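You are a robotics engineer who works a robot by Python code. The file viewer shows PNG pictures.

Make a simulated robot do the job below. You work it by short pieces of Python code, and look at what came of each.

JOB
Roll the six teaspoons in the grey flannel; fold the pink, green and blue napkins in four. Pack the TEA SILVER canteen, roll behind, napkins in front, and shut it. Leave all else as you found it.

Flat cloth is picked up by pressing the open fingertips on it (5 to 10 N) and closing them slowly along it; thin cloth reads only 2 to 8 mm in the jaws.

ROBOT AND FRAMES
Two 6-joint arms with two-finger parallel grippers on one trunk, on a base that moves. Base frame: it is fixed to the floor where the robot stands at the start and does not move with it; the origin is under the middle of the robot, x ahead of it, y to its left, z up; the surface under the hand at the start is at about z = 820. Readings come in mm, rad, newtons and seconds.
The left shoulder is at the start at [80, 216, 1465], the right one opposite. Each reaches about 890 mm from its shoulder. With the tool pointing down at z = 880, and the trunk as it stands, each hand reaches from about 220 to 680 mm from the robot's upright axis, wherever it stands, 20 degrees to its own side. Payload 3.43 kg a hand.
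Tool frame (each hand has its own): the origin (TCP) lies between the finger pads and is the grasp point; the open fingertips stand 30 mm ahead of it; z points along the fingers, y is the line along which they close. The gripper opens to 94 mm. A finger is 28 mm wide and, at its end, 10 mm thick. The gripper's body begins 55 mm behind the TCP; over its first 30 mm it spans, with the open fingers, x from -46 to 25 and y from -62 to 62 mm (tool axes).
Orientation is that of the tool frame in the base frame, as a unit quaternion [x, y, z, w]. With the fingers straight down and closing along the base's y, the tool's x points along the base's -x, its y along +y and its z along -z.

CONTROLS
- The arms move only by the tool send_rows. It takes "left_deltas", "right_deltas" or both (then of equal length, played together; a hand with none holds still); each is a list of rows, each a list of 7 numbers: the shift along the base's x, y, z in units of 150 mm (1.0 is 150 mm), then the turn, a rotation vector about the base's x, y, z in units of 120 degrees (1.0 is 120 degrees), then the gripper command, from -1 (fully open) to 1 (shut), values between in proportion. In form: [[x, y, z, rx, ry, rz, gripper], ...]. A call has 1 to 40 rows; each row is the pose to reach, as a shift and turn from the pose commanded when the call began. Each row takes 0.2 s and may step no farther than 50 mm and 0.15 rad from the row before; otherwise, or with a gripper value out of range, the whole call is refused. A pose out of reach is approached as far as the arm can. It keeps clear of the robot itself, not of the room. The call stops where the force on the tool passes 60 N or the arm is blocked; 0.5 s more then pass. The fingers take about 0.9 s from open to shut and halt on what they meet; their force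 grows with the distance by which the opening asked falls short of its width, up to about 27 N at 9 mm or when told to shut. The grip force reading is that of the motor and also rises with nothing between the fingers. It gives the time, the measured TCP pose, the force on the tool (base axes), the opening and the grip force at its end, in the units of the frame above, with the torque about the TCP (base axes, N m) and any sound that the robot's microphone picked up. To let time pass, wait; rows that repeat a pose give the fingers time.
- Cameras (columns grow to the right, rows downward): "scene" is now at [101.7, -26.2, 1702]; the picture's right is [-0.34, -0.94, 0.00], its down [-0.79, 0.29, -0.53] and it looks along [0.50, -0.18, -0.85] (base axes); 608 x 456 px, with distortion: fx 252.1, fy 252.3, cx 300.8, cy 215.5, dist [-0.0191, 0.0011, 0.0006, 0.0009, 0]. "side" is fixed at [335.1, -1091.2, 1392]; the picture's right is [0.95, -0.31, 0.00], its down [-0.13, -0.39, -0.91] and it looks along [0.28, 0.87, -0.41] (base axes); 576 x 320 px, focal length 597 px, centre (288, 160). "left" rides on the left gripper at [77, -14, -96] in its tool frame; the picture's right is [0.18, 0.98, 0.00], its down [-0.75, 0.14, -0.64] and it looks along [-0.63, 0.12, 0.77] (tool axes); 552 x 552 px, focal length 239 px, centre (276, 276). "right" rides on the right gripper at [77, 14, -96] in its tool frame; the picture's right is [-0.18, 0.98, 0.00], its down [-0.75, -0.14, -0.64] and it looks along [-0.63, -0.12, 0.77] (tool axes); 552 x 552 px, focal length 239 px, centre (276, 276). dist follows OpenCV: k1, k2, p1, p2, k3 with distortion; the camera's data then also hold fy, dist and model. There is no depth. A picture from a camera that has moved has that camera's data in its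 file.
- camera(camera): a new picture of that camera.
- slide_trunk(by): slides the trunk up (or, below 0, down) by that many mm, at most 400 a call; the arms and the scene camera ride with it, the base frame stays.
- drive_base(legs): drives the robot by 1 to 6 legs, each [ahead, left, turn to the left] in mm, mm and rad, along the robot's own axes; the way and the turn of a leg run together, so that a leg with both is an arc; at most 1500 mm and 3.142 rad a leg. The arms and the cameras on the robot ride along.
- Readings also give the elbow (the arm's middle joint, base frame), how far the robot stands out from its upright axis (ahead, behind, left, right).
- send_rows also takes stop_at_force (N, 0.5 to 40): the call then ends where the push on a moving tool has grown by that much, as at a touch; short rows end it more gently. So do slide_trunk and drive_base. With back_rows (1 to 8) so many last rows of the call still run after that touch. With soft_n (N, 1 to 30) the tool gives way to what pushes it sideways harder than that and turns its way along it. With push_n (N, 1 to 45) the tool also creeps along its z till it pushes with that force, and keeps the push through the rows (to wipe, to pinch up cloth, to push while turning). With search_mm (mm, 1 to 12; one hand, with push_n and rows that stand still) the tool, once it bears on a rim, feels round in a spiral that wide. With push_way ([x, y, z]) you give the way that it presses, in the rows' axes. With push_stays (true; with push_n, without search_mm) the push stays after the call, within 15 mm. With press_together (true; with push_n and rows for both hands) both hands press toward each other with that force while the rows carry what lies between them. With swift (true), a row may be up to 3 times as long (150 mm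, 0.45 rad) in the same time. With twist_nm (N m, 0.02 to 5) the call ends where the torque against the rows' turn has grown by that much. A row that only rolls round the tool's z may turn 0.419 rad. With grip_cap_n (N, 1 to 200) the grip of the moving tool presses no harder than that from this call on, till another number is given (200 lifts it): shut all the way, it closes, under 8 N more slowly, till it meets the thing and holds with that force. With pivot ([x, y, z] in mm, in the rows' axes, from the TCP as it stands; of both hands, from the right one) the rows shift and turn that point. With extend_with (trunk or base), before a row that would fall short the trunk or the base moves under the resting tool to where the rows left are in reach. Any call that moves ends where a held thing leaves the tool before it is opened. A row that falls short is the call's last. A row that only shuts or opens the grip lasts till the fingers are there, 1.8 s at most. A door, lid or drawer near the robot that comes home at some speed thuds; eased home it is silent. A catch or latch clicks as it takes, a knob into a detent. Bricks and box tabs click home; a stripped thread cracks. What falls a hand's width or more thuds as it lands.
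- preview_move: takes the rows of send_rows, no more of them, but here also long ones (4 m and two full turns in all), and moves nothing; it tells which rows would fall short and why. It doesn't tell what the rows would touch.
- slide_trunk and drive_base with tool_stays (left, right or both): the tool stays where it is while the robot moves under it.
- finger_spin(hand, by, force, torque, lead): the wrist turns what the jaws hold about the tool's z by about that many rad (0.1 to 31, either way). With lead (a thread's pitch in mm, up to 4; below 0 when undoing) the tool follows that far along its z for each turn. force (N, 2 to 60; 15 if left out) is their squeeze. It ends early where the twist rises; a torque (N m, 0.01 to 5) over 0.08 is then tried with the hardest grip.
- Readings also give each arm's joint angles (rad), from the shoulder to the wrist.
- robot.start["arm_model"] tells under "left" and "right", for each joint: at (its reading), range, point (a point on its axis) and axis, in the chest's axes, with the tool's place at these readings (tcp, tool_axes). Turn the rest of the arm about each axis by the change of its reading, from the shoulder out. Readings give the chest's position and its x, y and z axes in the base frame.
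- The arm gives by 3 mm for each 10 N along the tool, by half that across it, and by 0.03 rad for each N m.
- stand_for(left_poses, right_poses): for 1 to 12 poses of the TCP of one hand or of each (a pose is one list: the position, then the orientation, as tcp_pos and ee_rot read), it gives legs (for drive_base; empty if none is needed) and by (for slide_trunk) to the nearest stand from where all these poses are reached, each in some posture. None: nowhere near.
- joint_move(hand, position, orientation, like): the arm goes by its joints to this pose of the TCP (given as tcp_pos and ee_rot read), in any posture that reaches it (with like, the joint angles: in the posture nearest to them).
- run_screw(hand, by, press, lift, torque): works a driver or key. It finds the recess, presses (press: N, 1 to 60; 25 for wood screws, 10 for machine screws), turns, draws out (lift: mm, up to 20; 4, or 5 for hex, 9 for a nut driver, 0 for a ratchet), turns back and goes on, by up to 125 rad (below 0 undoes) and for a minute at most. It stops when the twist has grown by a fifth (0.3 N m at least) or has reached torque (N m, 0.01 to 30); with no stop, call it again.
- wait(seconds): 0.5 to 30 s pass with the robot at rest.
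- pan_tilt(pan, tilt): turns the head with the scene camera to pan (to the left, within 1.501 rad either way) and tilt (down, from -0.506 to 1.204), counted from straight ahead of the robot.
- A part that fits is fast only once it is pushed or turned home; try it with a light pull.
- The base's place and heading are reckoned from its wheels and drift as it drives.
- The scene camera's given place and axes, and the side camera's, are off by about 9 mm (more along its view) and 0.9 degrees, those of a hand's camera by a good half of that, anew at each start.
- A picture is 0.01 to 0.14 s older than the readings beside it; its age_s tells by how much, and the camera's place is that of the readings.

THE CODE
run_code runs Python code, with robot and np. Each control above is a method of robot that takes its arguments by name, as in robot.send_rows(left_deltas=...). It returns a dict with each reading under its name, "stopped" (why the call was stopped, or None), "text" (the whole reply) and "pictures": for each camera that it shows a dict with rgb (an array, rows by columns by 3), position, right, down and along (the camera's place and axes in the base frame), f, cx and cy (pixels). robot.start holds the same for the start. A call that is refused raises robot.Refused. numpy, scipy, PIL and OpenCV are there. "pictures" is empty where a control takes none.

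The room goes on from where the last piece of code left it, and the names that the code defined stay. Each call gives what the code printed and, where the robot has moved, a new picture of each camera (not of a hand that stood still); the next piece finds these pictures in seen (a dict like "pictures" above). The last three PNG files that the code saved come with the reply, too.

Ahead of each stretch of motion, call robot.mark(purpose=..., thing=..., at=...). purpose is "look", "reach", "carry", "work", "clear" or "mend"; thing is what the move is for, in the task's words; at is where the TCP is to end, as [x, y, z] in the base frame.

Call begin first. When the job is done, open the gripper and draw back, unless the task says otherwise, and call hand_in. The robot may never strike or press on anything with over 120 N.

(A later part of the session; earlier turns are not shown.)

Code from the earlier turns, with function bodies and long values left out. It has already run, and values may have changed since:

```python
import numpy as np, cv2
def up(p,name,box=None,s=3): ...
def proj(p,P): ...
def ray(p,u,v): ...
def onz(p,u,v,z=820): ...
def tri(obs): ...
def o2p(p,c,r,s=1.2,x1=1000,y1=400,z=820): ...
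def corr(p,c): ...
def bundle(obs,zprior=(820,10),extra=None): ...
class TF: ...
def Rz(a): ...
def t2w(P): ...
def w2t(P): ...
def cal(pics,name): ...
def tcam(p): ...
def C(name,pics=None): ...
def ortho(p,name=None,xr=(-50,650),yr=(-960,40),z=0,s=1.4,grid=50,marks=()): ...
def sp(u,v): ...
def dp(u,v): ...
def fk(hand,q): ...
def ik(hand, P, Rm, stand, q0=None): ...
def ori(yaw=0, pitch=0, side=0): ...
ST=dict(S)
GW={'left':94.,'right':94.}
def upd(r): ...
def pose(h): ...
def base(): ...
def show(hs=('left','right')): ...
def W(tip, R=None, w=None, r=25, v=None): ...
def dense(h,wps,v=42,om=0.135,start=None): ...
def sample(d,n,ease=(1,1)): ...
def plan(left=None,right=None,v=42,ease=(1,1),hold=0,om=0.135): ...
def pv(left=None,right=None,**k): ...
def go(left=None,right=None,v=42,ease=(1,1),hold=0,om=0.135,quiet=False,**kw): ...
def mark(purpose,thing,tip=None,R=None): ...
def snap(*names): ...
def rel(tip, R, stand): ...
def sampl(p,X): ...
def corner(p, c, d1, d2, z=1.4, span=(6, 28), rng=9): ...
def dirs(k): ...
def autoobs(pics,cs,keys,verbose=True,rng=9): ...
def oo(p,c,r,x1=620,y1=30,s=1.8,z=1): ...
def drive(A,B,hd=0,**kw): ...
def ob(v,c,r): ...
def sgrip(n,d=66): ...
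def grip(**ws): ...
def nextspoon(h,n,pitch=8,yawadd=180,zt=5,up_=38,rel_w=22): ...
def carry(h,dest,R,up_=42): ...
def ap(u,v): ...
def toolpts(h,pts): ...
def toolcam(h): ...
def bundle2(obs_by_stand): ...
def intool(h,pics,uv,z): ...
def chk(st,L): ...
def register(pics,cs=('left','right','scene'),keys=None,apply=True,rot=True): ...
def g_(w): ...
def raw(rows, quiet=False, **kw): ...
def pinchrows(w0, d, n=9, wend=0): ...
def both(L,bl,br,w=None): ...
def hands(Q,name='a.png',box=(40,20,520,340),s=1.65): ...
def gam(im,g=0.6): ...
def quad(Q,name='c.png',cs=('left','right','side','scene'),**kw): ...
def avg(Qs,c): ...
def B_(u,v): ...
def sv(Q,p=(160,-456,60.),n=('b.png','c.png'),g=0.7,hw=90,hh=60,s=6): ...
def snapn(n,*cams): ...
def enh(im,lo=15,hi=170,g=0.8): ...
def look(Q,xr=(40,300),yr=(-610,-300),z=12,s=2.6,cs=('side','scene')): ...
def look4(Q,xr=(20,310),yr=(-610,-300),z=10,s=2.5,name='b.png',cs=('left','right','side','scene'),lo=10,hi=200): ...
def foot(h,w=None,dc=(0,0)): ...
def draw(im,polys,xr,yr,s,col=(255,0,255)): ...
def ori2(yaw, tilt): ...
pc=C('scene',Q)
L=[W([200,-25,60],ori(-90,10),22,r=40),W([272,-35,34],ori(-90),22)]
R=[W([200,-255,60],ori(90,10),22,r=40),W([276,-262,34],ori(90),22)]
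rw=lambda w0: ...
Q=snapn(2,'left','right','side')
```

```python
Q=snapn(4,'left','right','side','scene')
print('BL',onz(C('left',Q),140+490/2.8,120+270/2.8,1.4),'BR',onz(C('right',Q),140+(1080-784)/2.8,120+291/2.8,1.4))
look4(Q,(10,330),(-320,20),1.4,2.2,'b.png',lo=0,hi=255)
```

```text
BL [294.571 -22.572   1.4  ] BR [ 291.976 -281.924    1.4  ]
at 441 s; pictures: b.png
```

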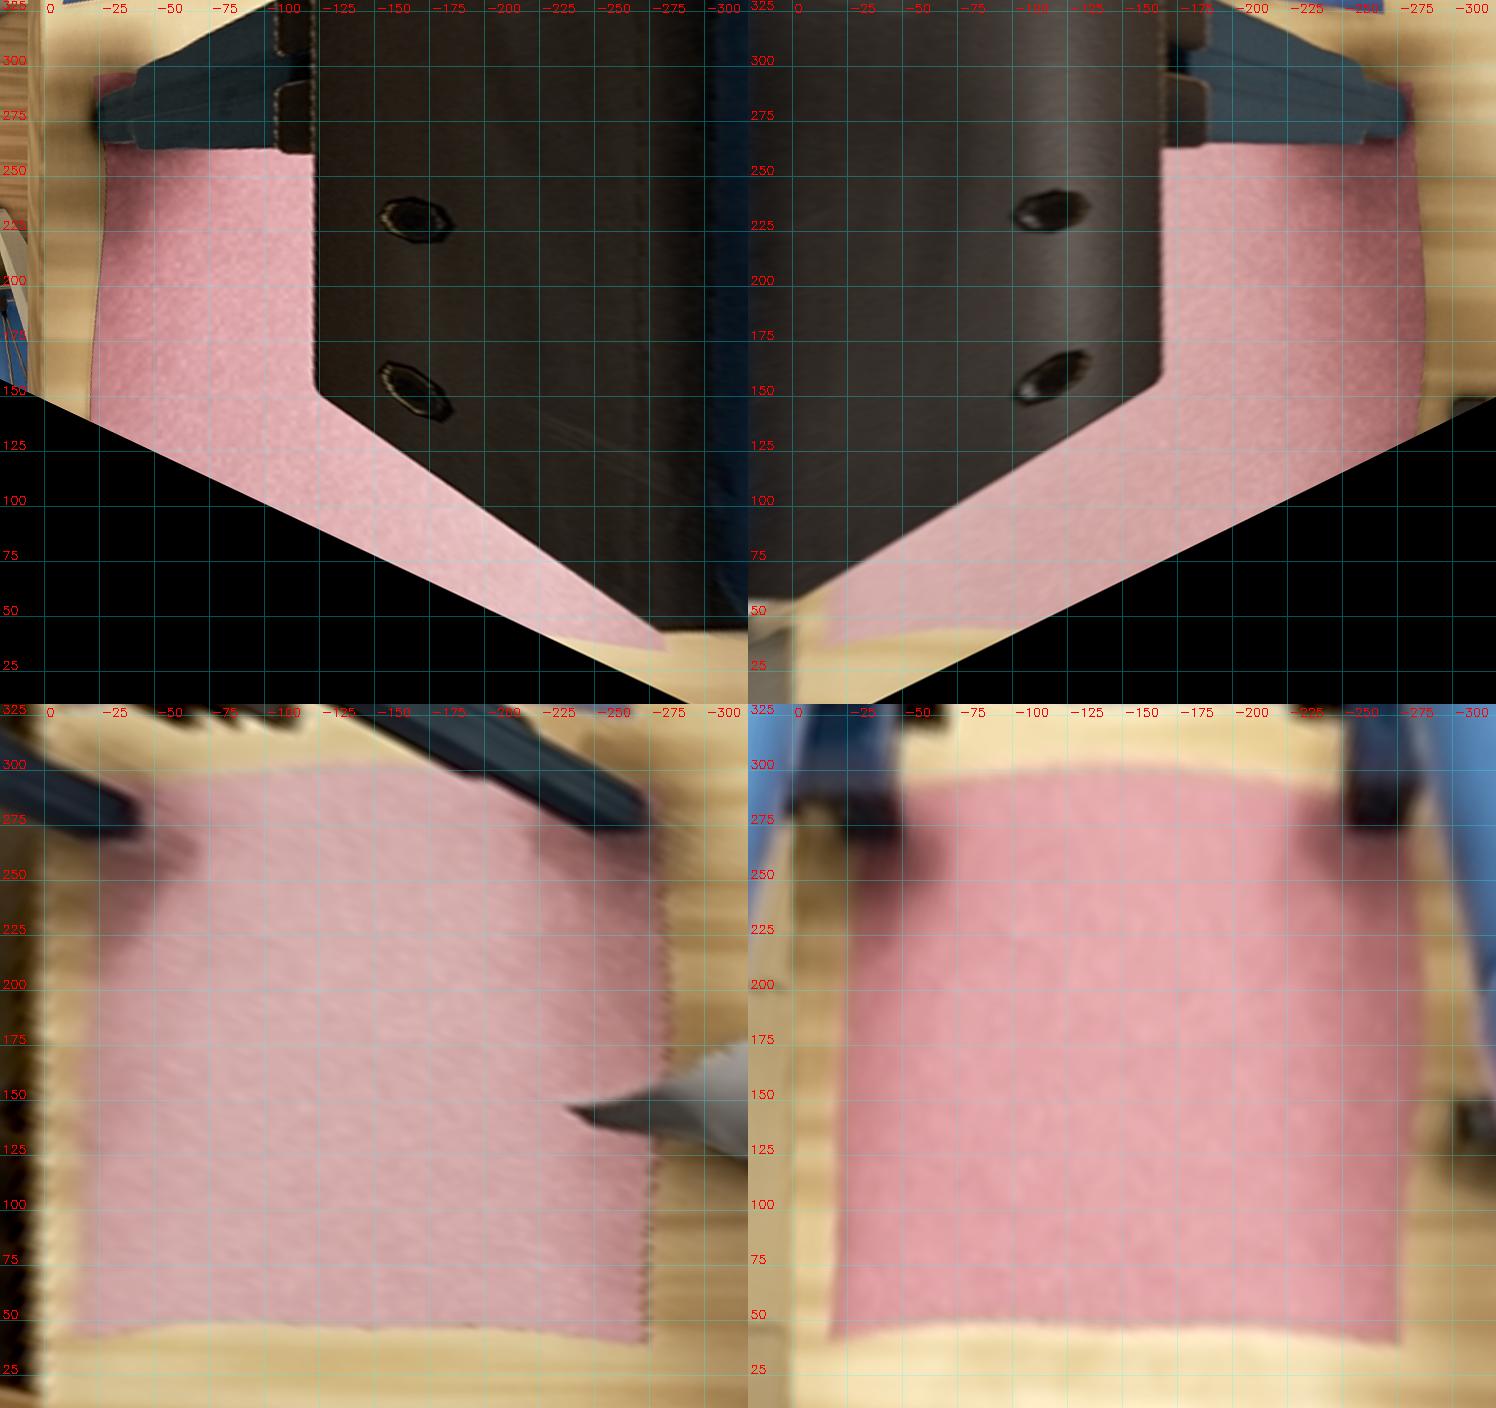

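```python
mark('mend','pink napkin',(270,-38,12),ori(-90))
go([W([274,-38,9],ori(-90),0,r=2,v=8),W([270,-38,13],ori(-90),42,v=3)],[W([278,-266,9],ori(90),0,r=2,v=8),W([273,-266,13],ori(90),42,v=3)],hold=2)
Q=snapn(4,'left','right','side','scene')
look4(Q,(10,330),(-320,20),1.4,2.2,'b.png',lo=0,hi=255)
hands(Q,'a.png',(140,120,420,330),2.8)
```

```text
['left_mean force: [0.89, -0.94, -0.4]', 'right_mean force: [1.03, 0.83, -0.76]', "left joints allow a turn about the tool's z of: [1.571, -4.363]", "right joints allow a turn about the tool's z of: [4.363, -1.571]"]
left tcp [269.9 -37.2  39. ] tip [269.8 -37.2   9. ] z [-0.  0. -1.] x [0. 1. 0.] w 42.1 gf 0.0 F [ 0.6 -1.  -0.4] q [-0.2   0.52  0.    0.93  0.   -1.46 -1.38]
right tcp [ 273.  -266.    39.4] tip [ 272.9 -266.1    9.4] z [-0. -0. -1.] x [-0. -1.  0.] w 42.4 gf 0.0 F [ 1.2  0.5 -0.7] q [-0.19  0.52  0.    0.93  0.   -1.46 -1.38]
base [-323.086 -149.663    0.01   -29.8  ] t 442.3 stopped None
at 442 s; pictures: scene, right, left, side, b.png, a.png
```

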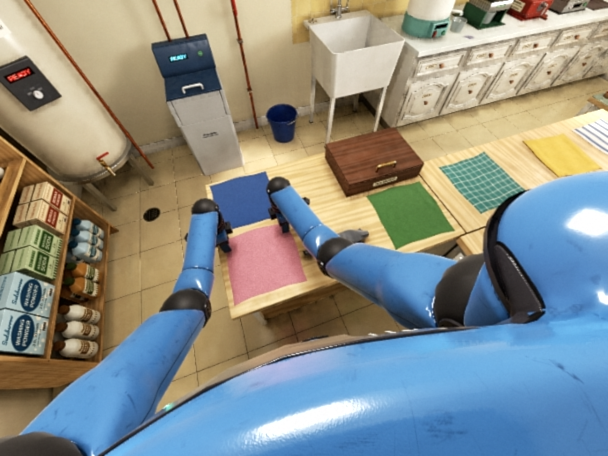

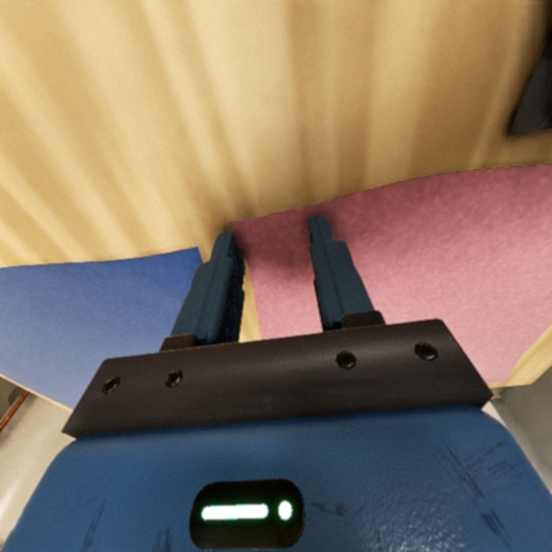

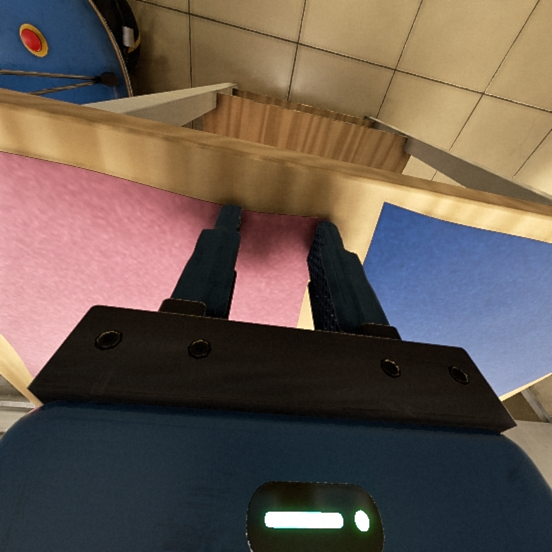

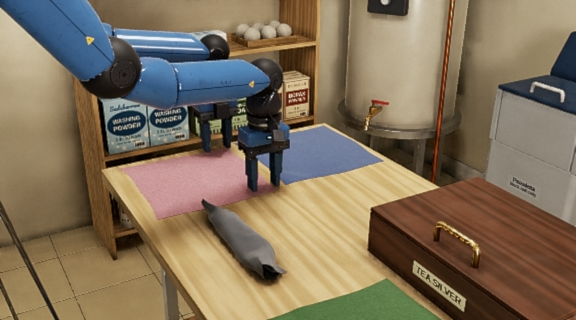

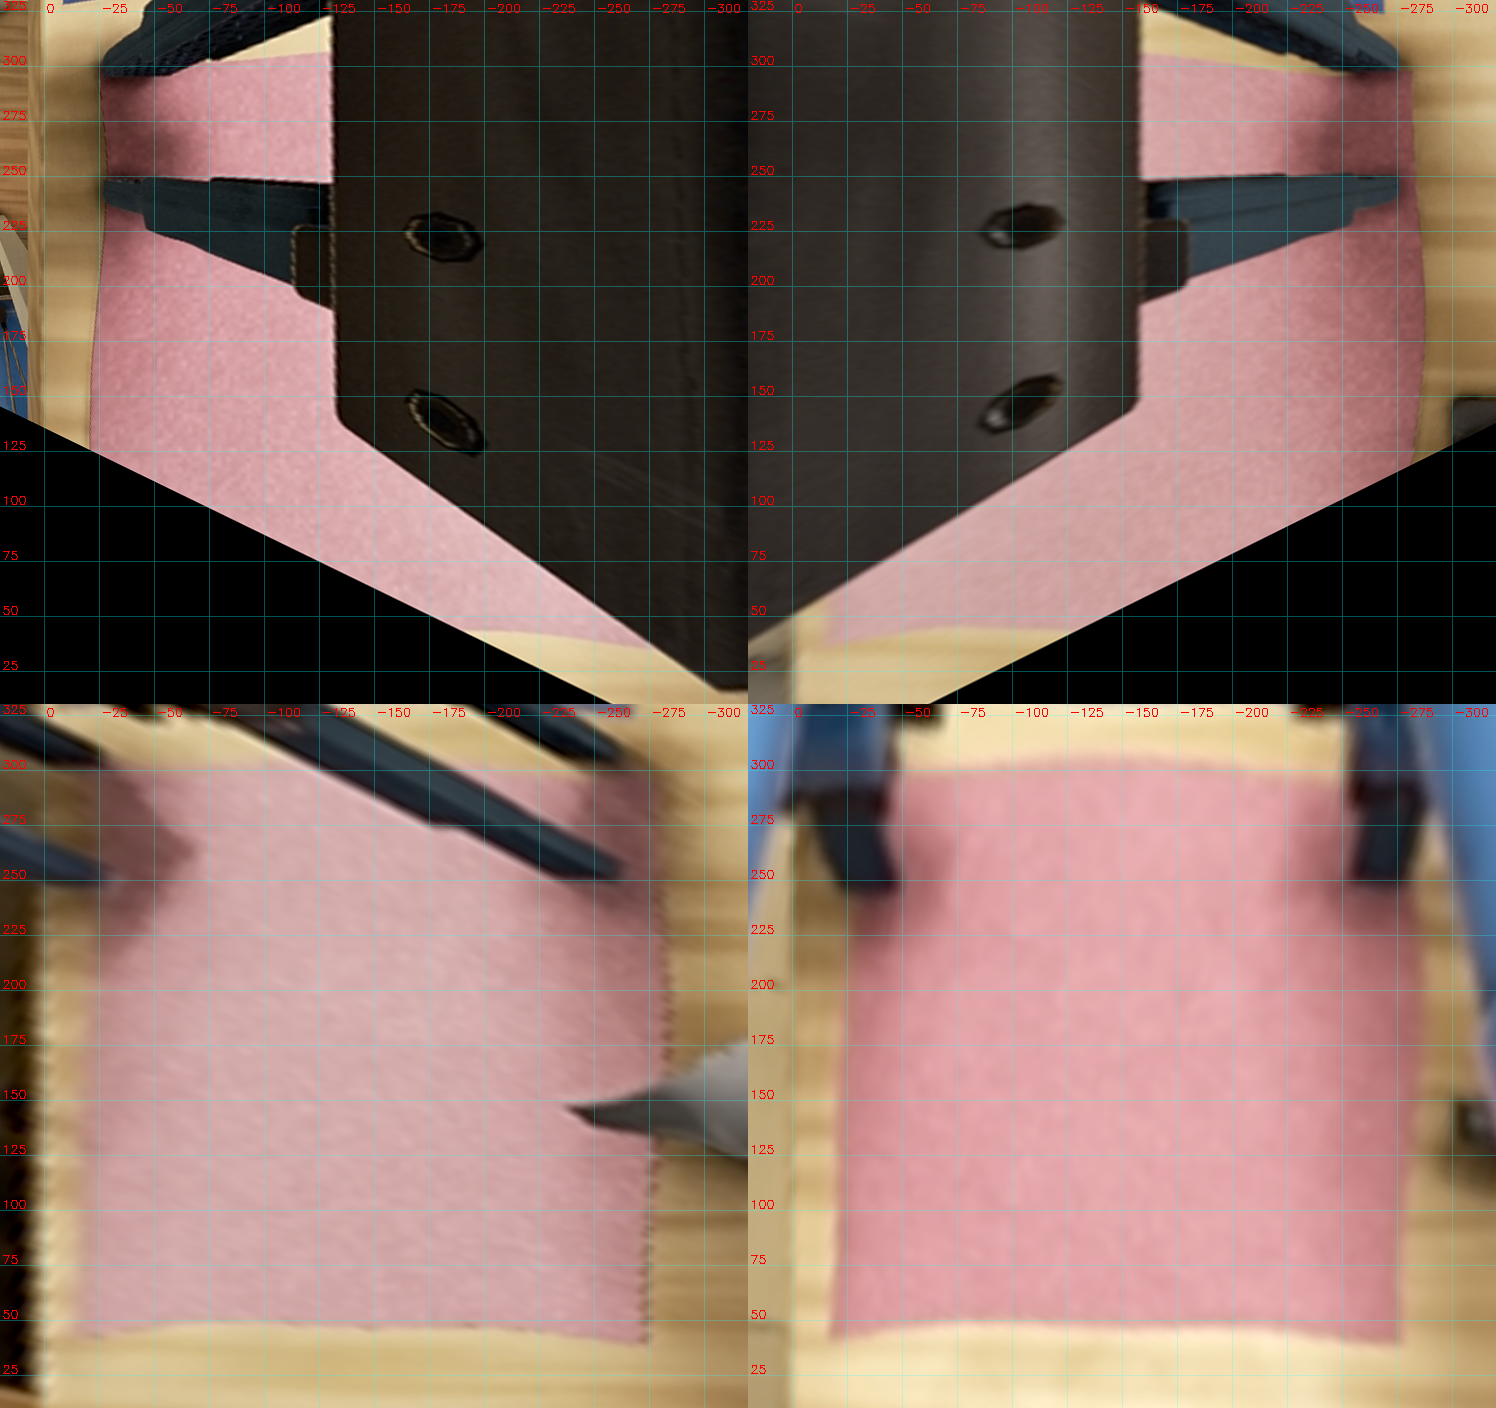

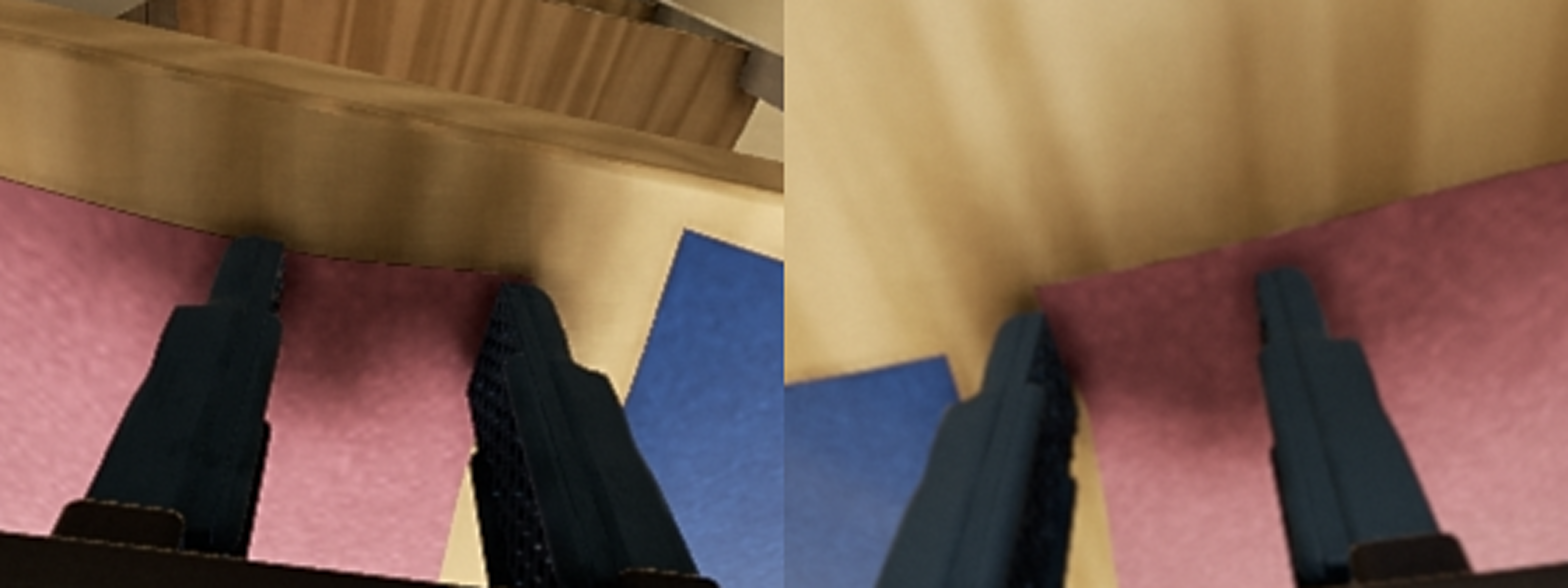

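```python
mark('work','pinch up the pink napkin',(271,-42,1.5),ori(-90))
go([W([270.5,-41.5,2.6],ori(-90))],[W([269.5,-265,2.6],ori(90))],v=8,quiet=True)
rw=lambda w0,n=5:[(0,0,0,w0)]*2+[(0,0,0,w0*(1-k/n)) for k in range(1,n+1)]
raw({'left':rw(GW['left']),'right':rw(GW['right'])},push_n=8)
Q=snapn(2,'left','right','side');hands(Q,'a.png',(140,120,420,330),2.8)
up(Q['side']['rgb'],'b.png',(90,100,330,240),5)
```

```text
["left joints allow a turn about the tool's z of: [1.571, -4.363]", "right joints allow a turn about the tool's z of: [4.363, -1.571]"]
['left_mean force: [-0.92, 0.08, 7.19]', 'right_mean force: [0.93, 1.15, 7.61]']
left tcp [270.5 -41.9  31.8] tip [270.5 -41.8   1.8] z [ 0.  0. -1.] x [0. 1. 0.] w 2.1 gf 15.8 F [-0.4  0.1  7.4] q [-0.21  0.54  0.    0.87 -0.   -1.41 -1.37]
right tcp [ 269.  -264.8   32.4] tip [ 269.  -264.6    2.4] z [ 0.    0.01 -1.  ] x [-0.   -1.   -0.01] w 2.1 gf 23.5 F [ 1.2 -0.1  7. ] q [-0.19  0.52  0.    0.92  0.   -1.43 -1.38]
base [-323.086 -149.663    0.01   -29.8  ] t 445.8 stopped None
at 446 s; pictures: scene, right, left, side, a.png, b.png
```

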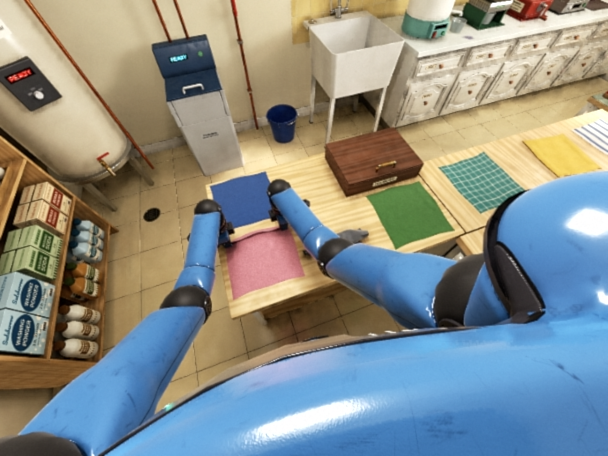

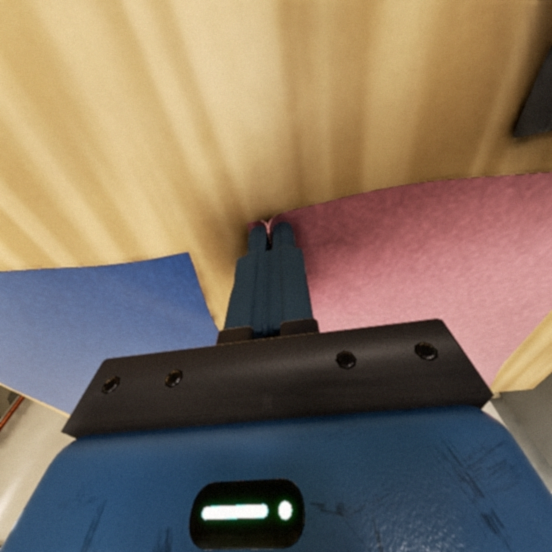

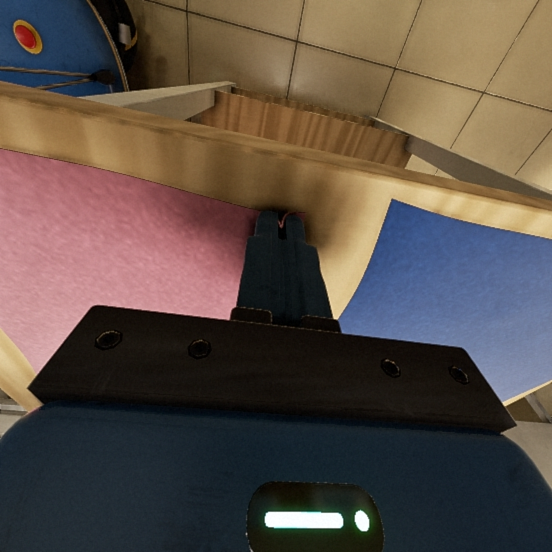

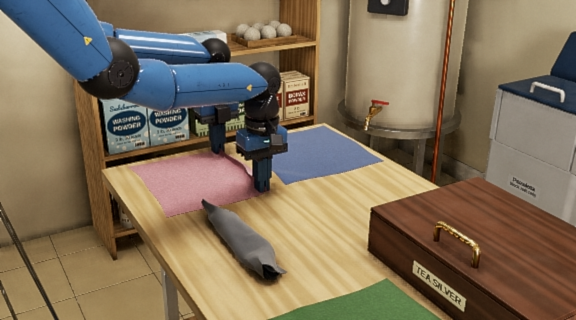

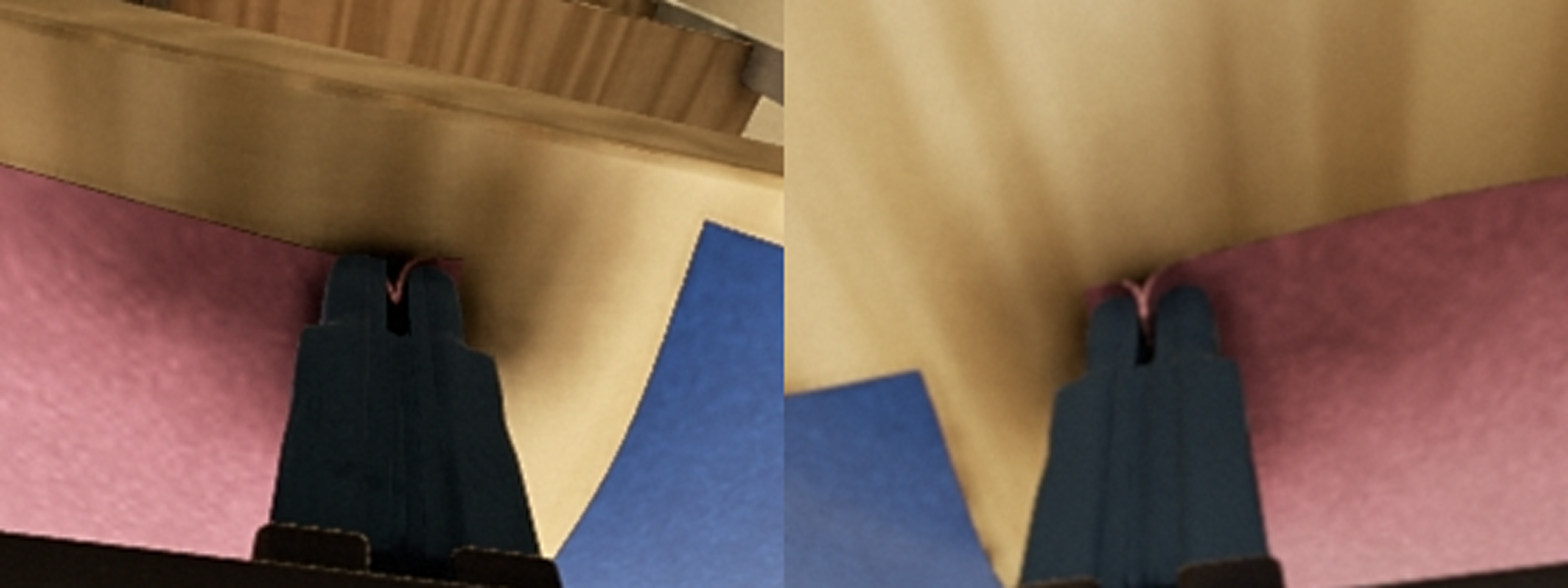

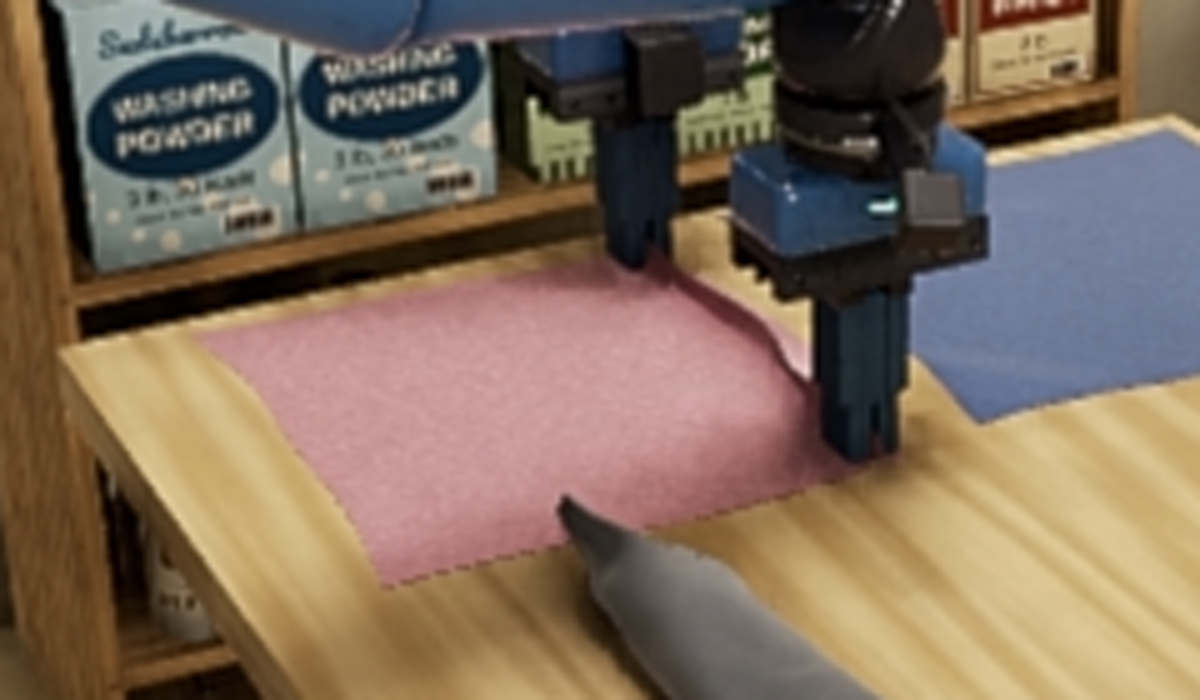

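```python
Q=snapn(4,'left','right','side','scene')
look4(Q,(10,330),(-320,20),1.4,2.2,'b.png',lo=0,hi=255)
for c in ('scene','side','right','left'):
    p=C(c,Q)
    print(c,corner(p,(58,-18),(1,0),(0,-1)),corner(p,(58,-278),(1,0),(0,1)))
```

```text
scene (array([ 52.013, -14.759]), np.float64(0.4571652719203154)) (array([  52.559, -273.985]), np.float64(0.5456713785313798))
side (array([ 52.843, -12.617]), np.float64(0.4362048843067072)) (array([  58.668, -272.643]), np.float64(1.6397717353499157))
right (None, 0) (None, 0)
left (None, 0) (None, 0)
at 446 s; pictures: b.png
```

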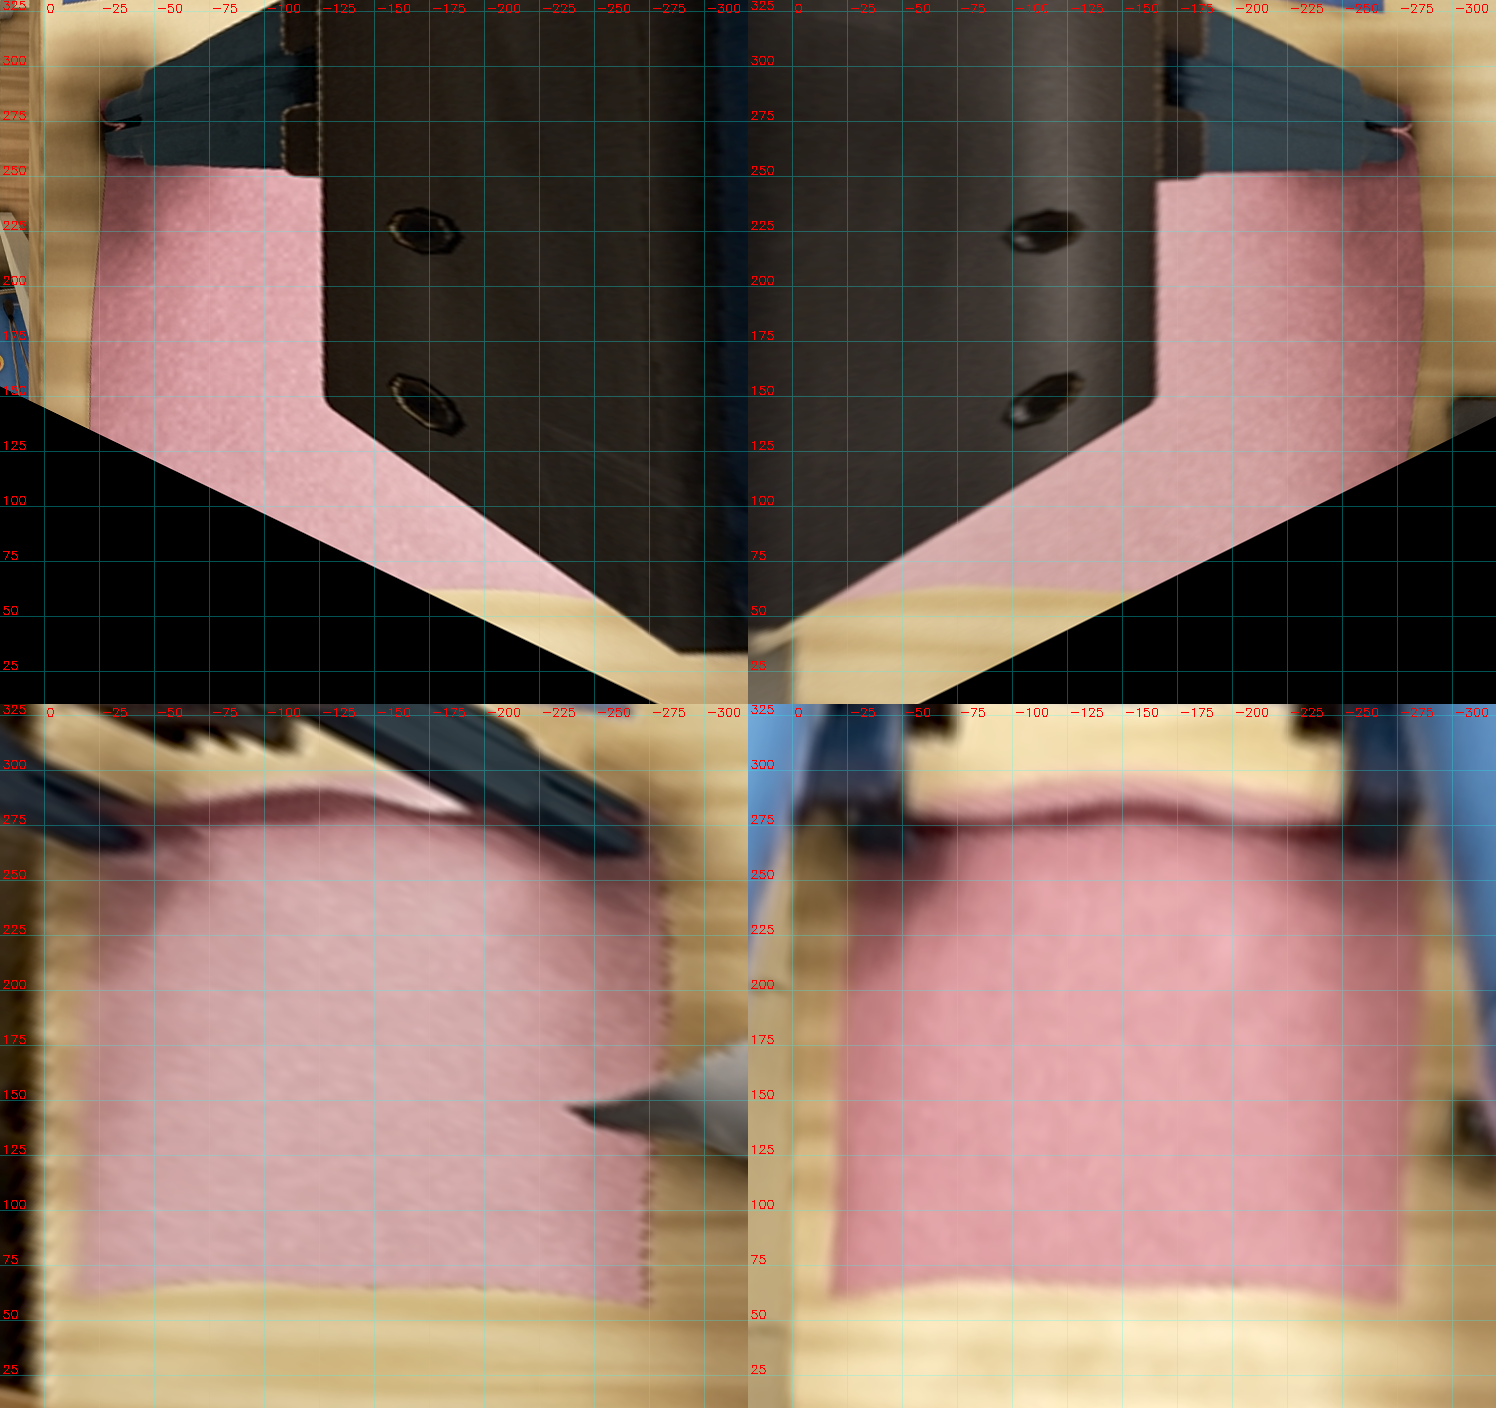

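```python
def arc(p0,p1,Rf,hs=0.92,ths=(14,40,70,100,128,150),hend=15,w=None):
    # half circle from p0 to p1 (A,B); Rf(k) gives the orientation for k in 0..1
    p0=np.array(p0[:2],float);p1=np.array(p1[:2],float);Rr=np.linalg.norm(p1-p0)/2;out=[]
    for th in ths:
        t=np.radians(th);k=(1-np.cos(t))/2
        out.append(W([*(p0+(p1-p0)*k),max(hend+2,Rr*hs*np.sin(t)+3)],Rf(min(1,th/150)),w,r=14))
    out.append(W([*p1,hend],Rf(1),w))
    return out
mark('work','fold the pink napkin in half',(111,-36,15),ori(-90,52))
L=arc((270.5,-41.8),(111,-35.5),lambda k:ori(-90,52*k),hend=18)
R=arc((269,-264.6),(110,-260),lambda k:ori(90,52*k),hend=18)
print(pv(L,R,v=24)['text'][:100])
go(L,R,v=24)
Q=snapn(3,'left','right','side','scene')
hands(Q,'a.png',(60,80,500,340),1.8)
up(Q['side']['rgb'],'b.png',(60,100,300,240),5)
look4(Q,(10,250),(-320,20),3,2.2,'c.png',lo=0,hi=255)
```

```text
12 rows: every row is in reach
every row is in reach
["left joints allow a turn about the tool's z of: [2.269, -3.491]", "right joints allow a turn about the tool's z of: [3.491, -2.443]"]
left tcp [ 87.2 -35.3  31.7] tip [110.8 -35.6  13.1] z [ 0.79 -0.01 -0.62] x [ 0.01  1.   -0.  ] w 2.1 gf 15.8 F [ 0.4 -1.6  2.8] q [-0.53 -0.4   0.    1.74 -0.72 -0.63 -0.61]
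right tcp [  86.7 -260.4   32.1] tip [ 110.2 -260.3   13.5] z [ 0.79  0.   -0.62] x [ 0. -1.  0.] w 2.1 gf 23.7 F [ 0.6  0.9 -0.5] q [-0.56 -0.39  0.    1.74 -0.75 -0.67 -0.56]
base [-323.086 -149.663    0.01   -29.8  ] t 448.7 stopped None
at 449 s; pictures: scene, right, left, side, a.png, b.png, c.png
```

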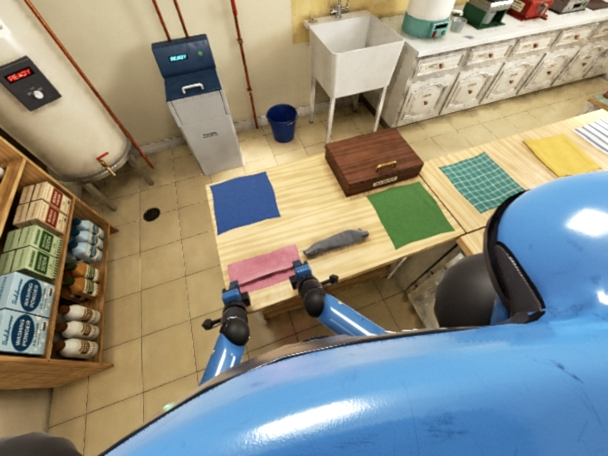

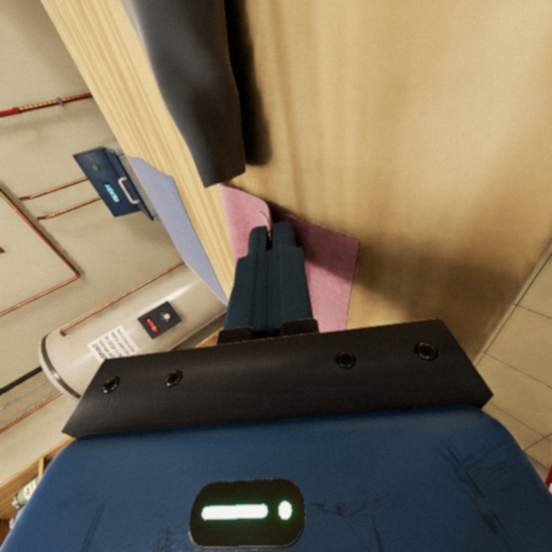

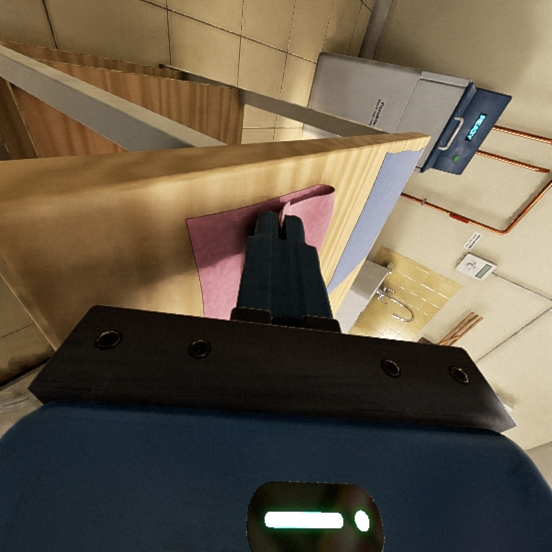

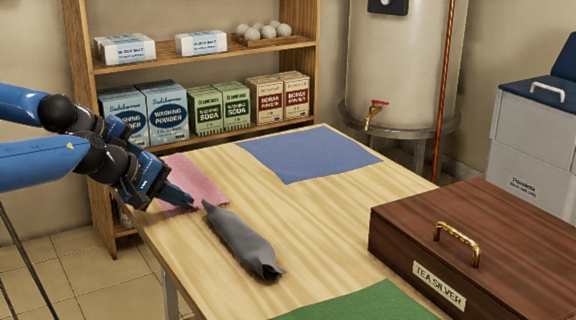

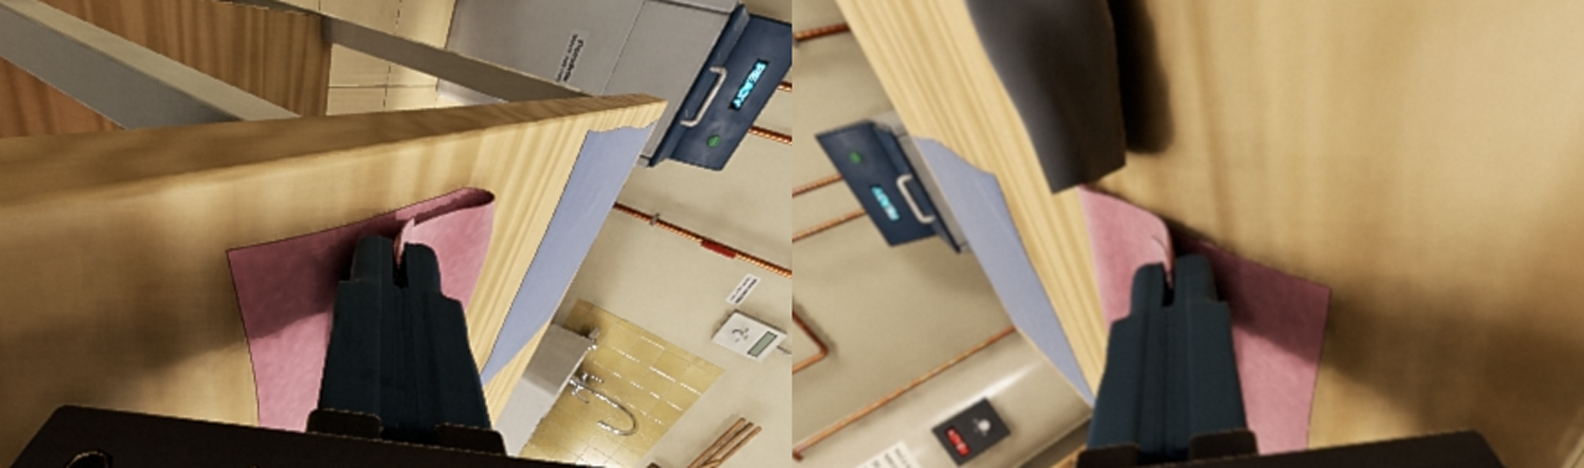

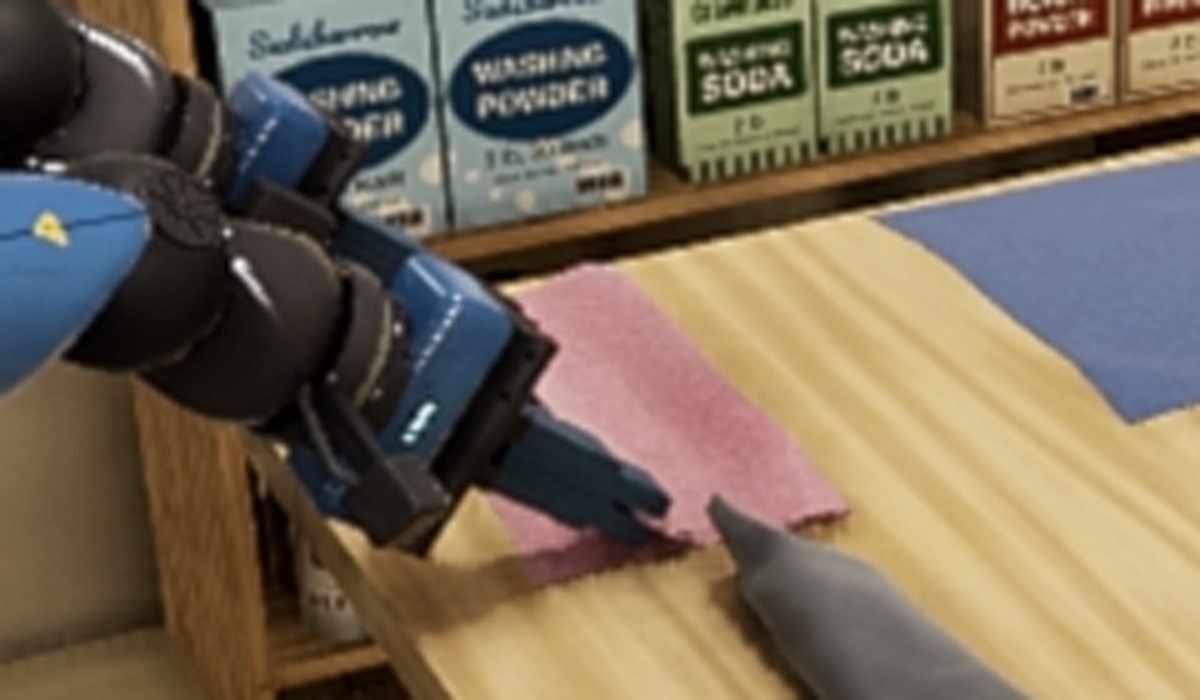

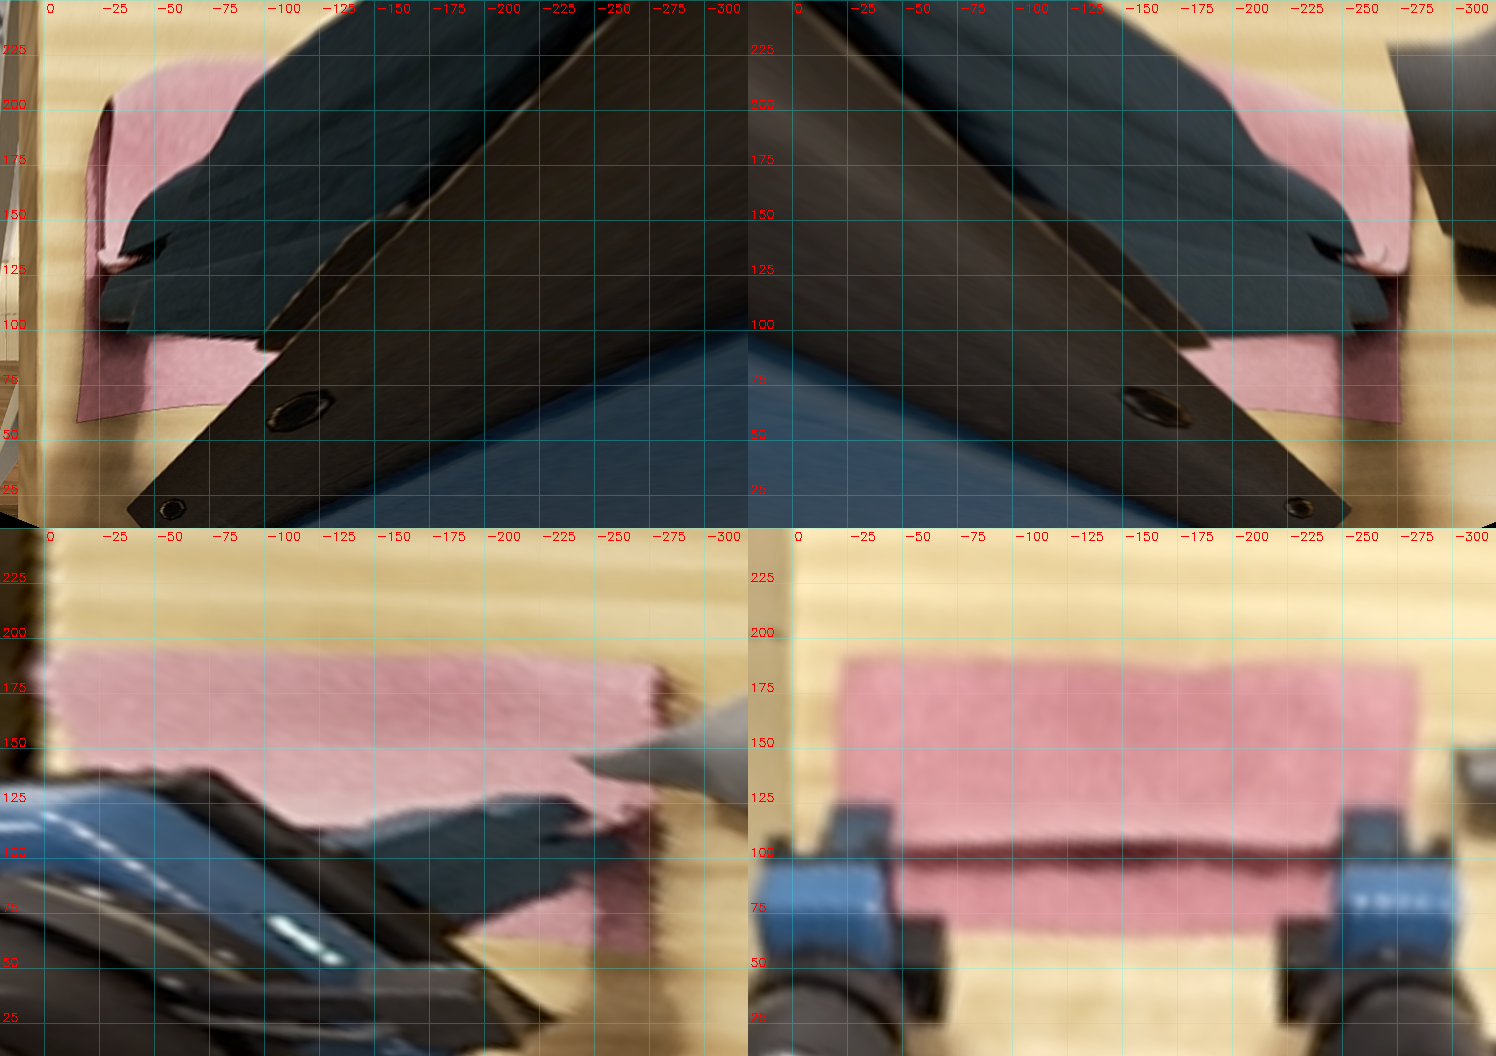

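```python
mark('clear','pink napkin',(55,-36,60),ori(-90,35))
go([W([110.5,-35.6,16.5],ori(-90,52),12.5,r=2,v=2)],[W([110,-260.3,16.5],ori(90,52),12.5,r=2,v=2)],quiet=True,hold=1)
L=[W([66,-35.6,17],ori(-90,52),r=8,v=12),W([52,-36,62],ori(-90,35),None)]
R=[W([66,-260.3,17],ori(90,52),r=8,v=12),W([52,-262,62],ori(90,35),None)]
print(pv(L,R,v=24)['text'][:100])
go(L,R,v=24)
Q=snapn(3,'left','right','side','scene')
hands(Q,'a.png',(60,80,500,340),1.8)
up(Q['side']['rgb'],'b.png',(60,100,300,240),5)
look4(Q,(10,250),(-320,20),3,2.2,'c.png',lo=0,hi=255)
```

```text
["left joints allow a turn about the tool's z of: [2.443, -3.491]", "right joints allow a turn about the tool's z of: [3.491, -2.443]"]
8 rows: every row is in reach
every row is in reach
["left joints allow a turn about the tool's z of: [2.094, -3.84]", "right joints allow a turn about the tool's z of: [3.84, -2.094]"]
left tcp [ 34.7 -36.2  87.3] tip [ 52.  -36.3  62.8] z [ 0.58 -0.   -0.82] x [-0.  1. -0.] w 12.2 gf 0.0 F [0.3 0.  0.2] q [-0.57 -0.47  0.    2.09 -0.35 -1.11 -0.93]
right tcp [  35.  -261.5   86.4] tip [  52.2 -261.4   61.8] z [ 0.57  0.   -0.82] x [ 0. -1. -0.] w 12.2 gf 0.1 F [ 1.1 -1.9 -0.5] q [-0.58 -0.47  0.    2.09 -0.36 -1.12 -0.91]
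base [-323.086 -149.663    0.01   -29.8  ] t 451.8 stopped None
at 452 s; pictures: scene, right, left, side, a.png, b.png, c.png
```

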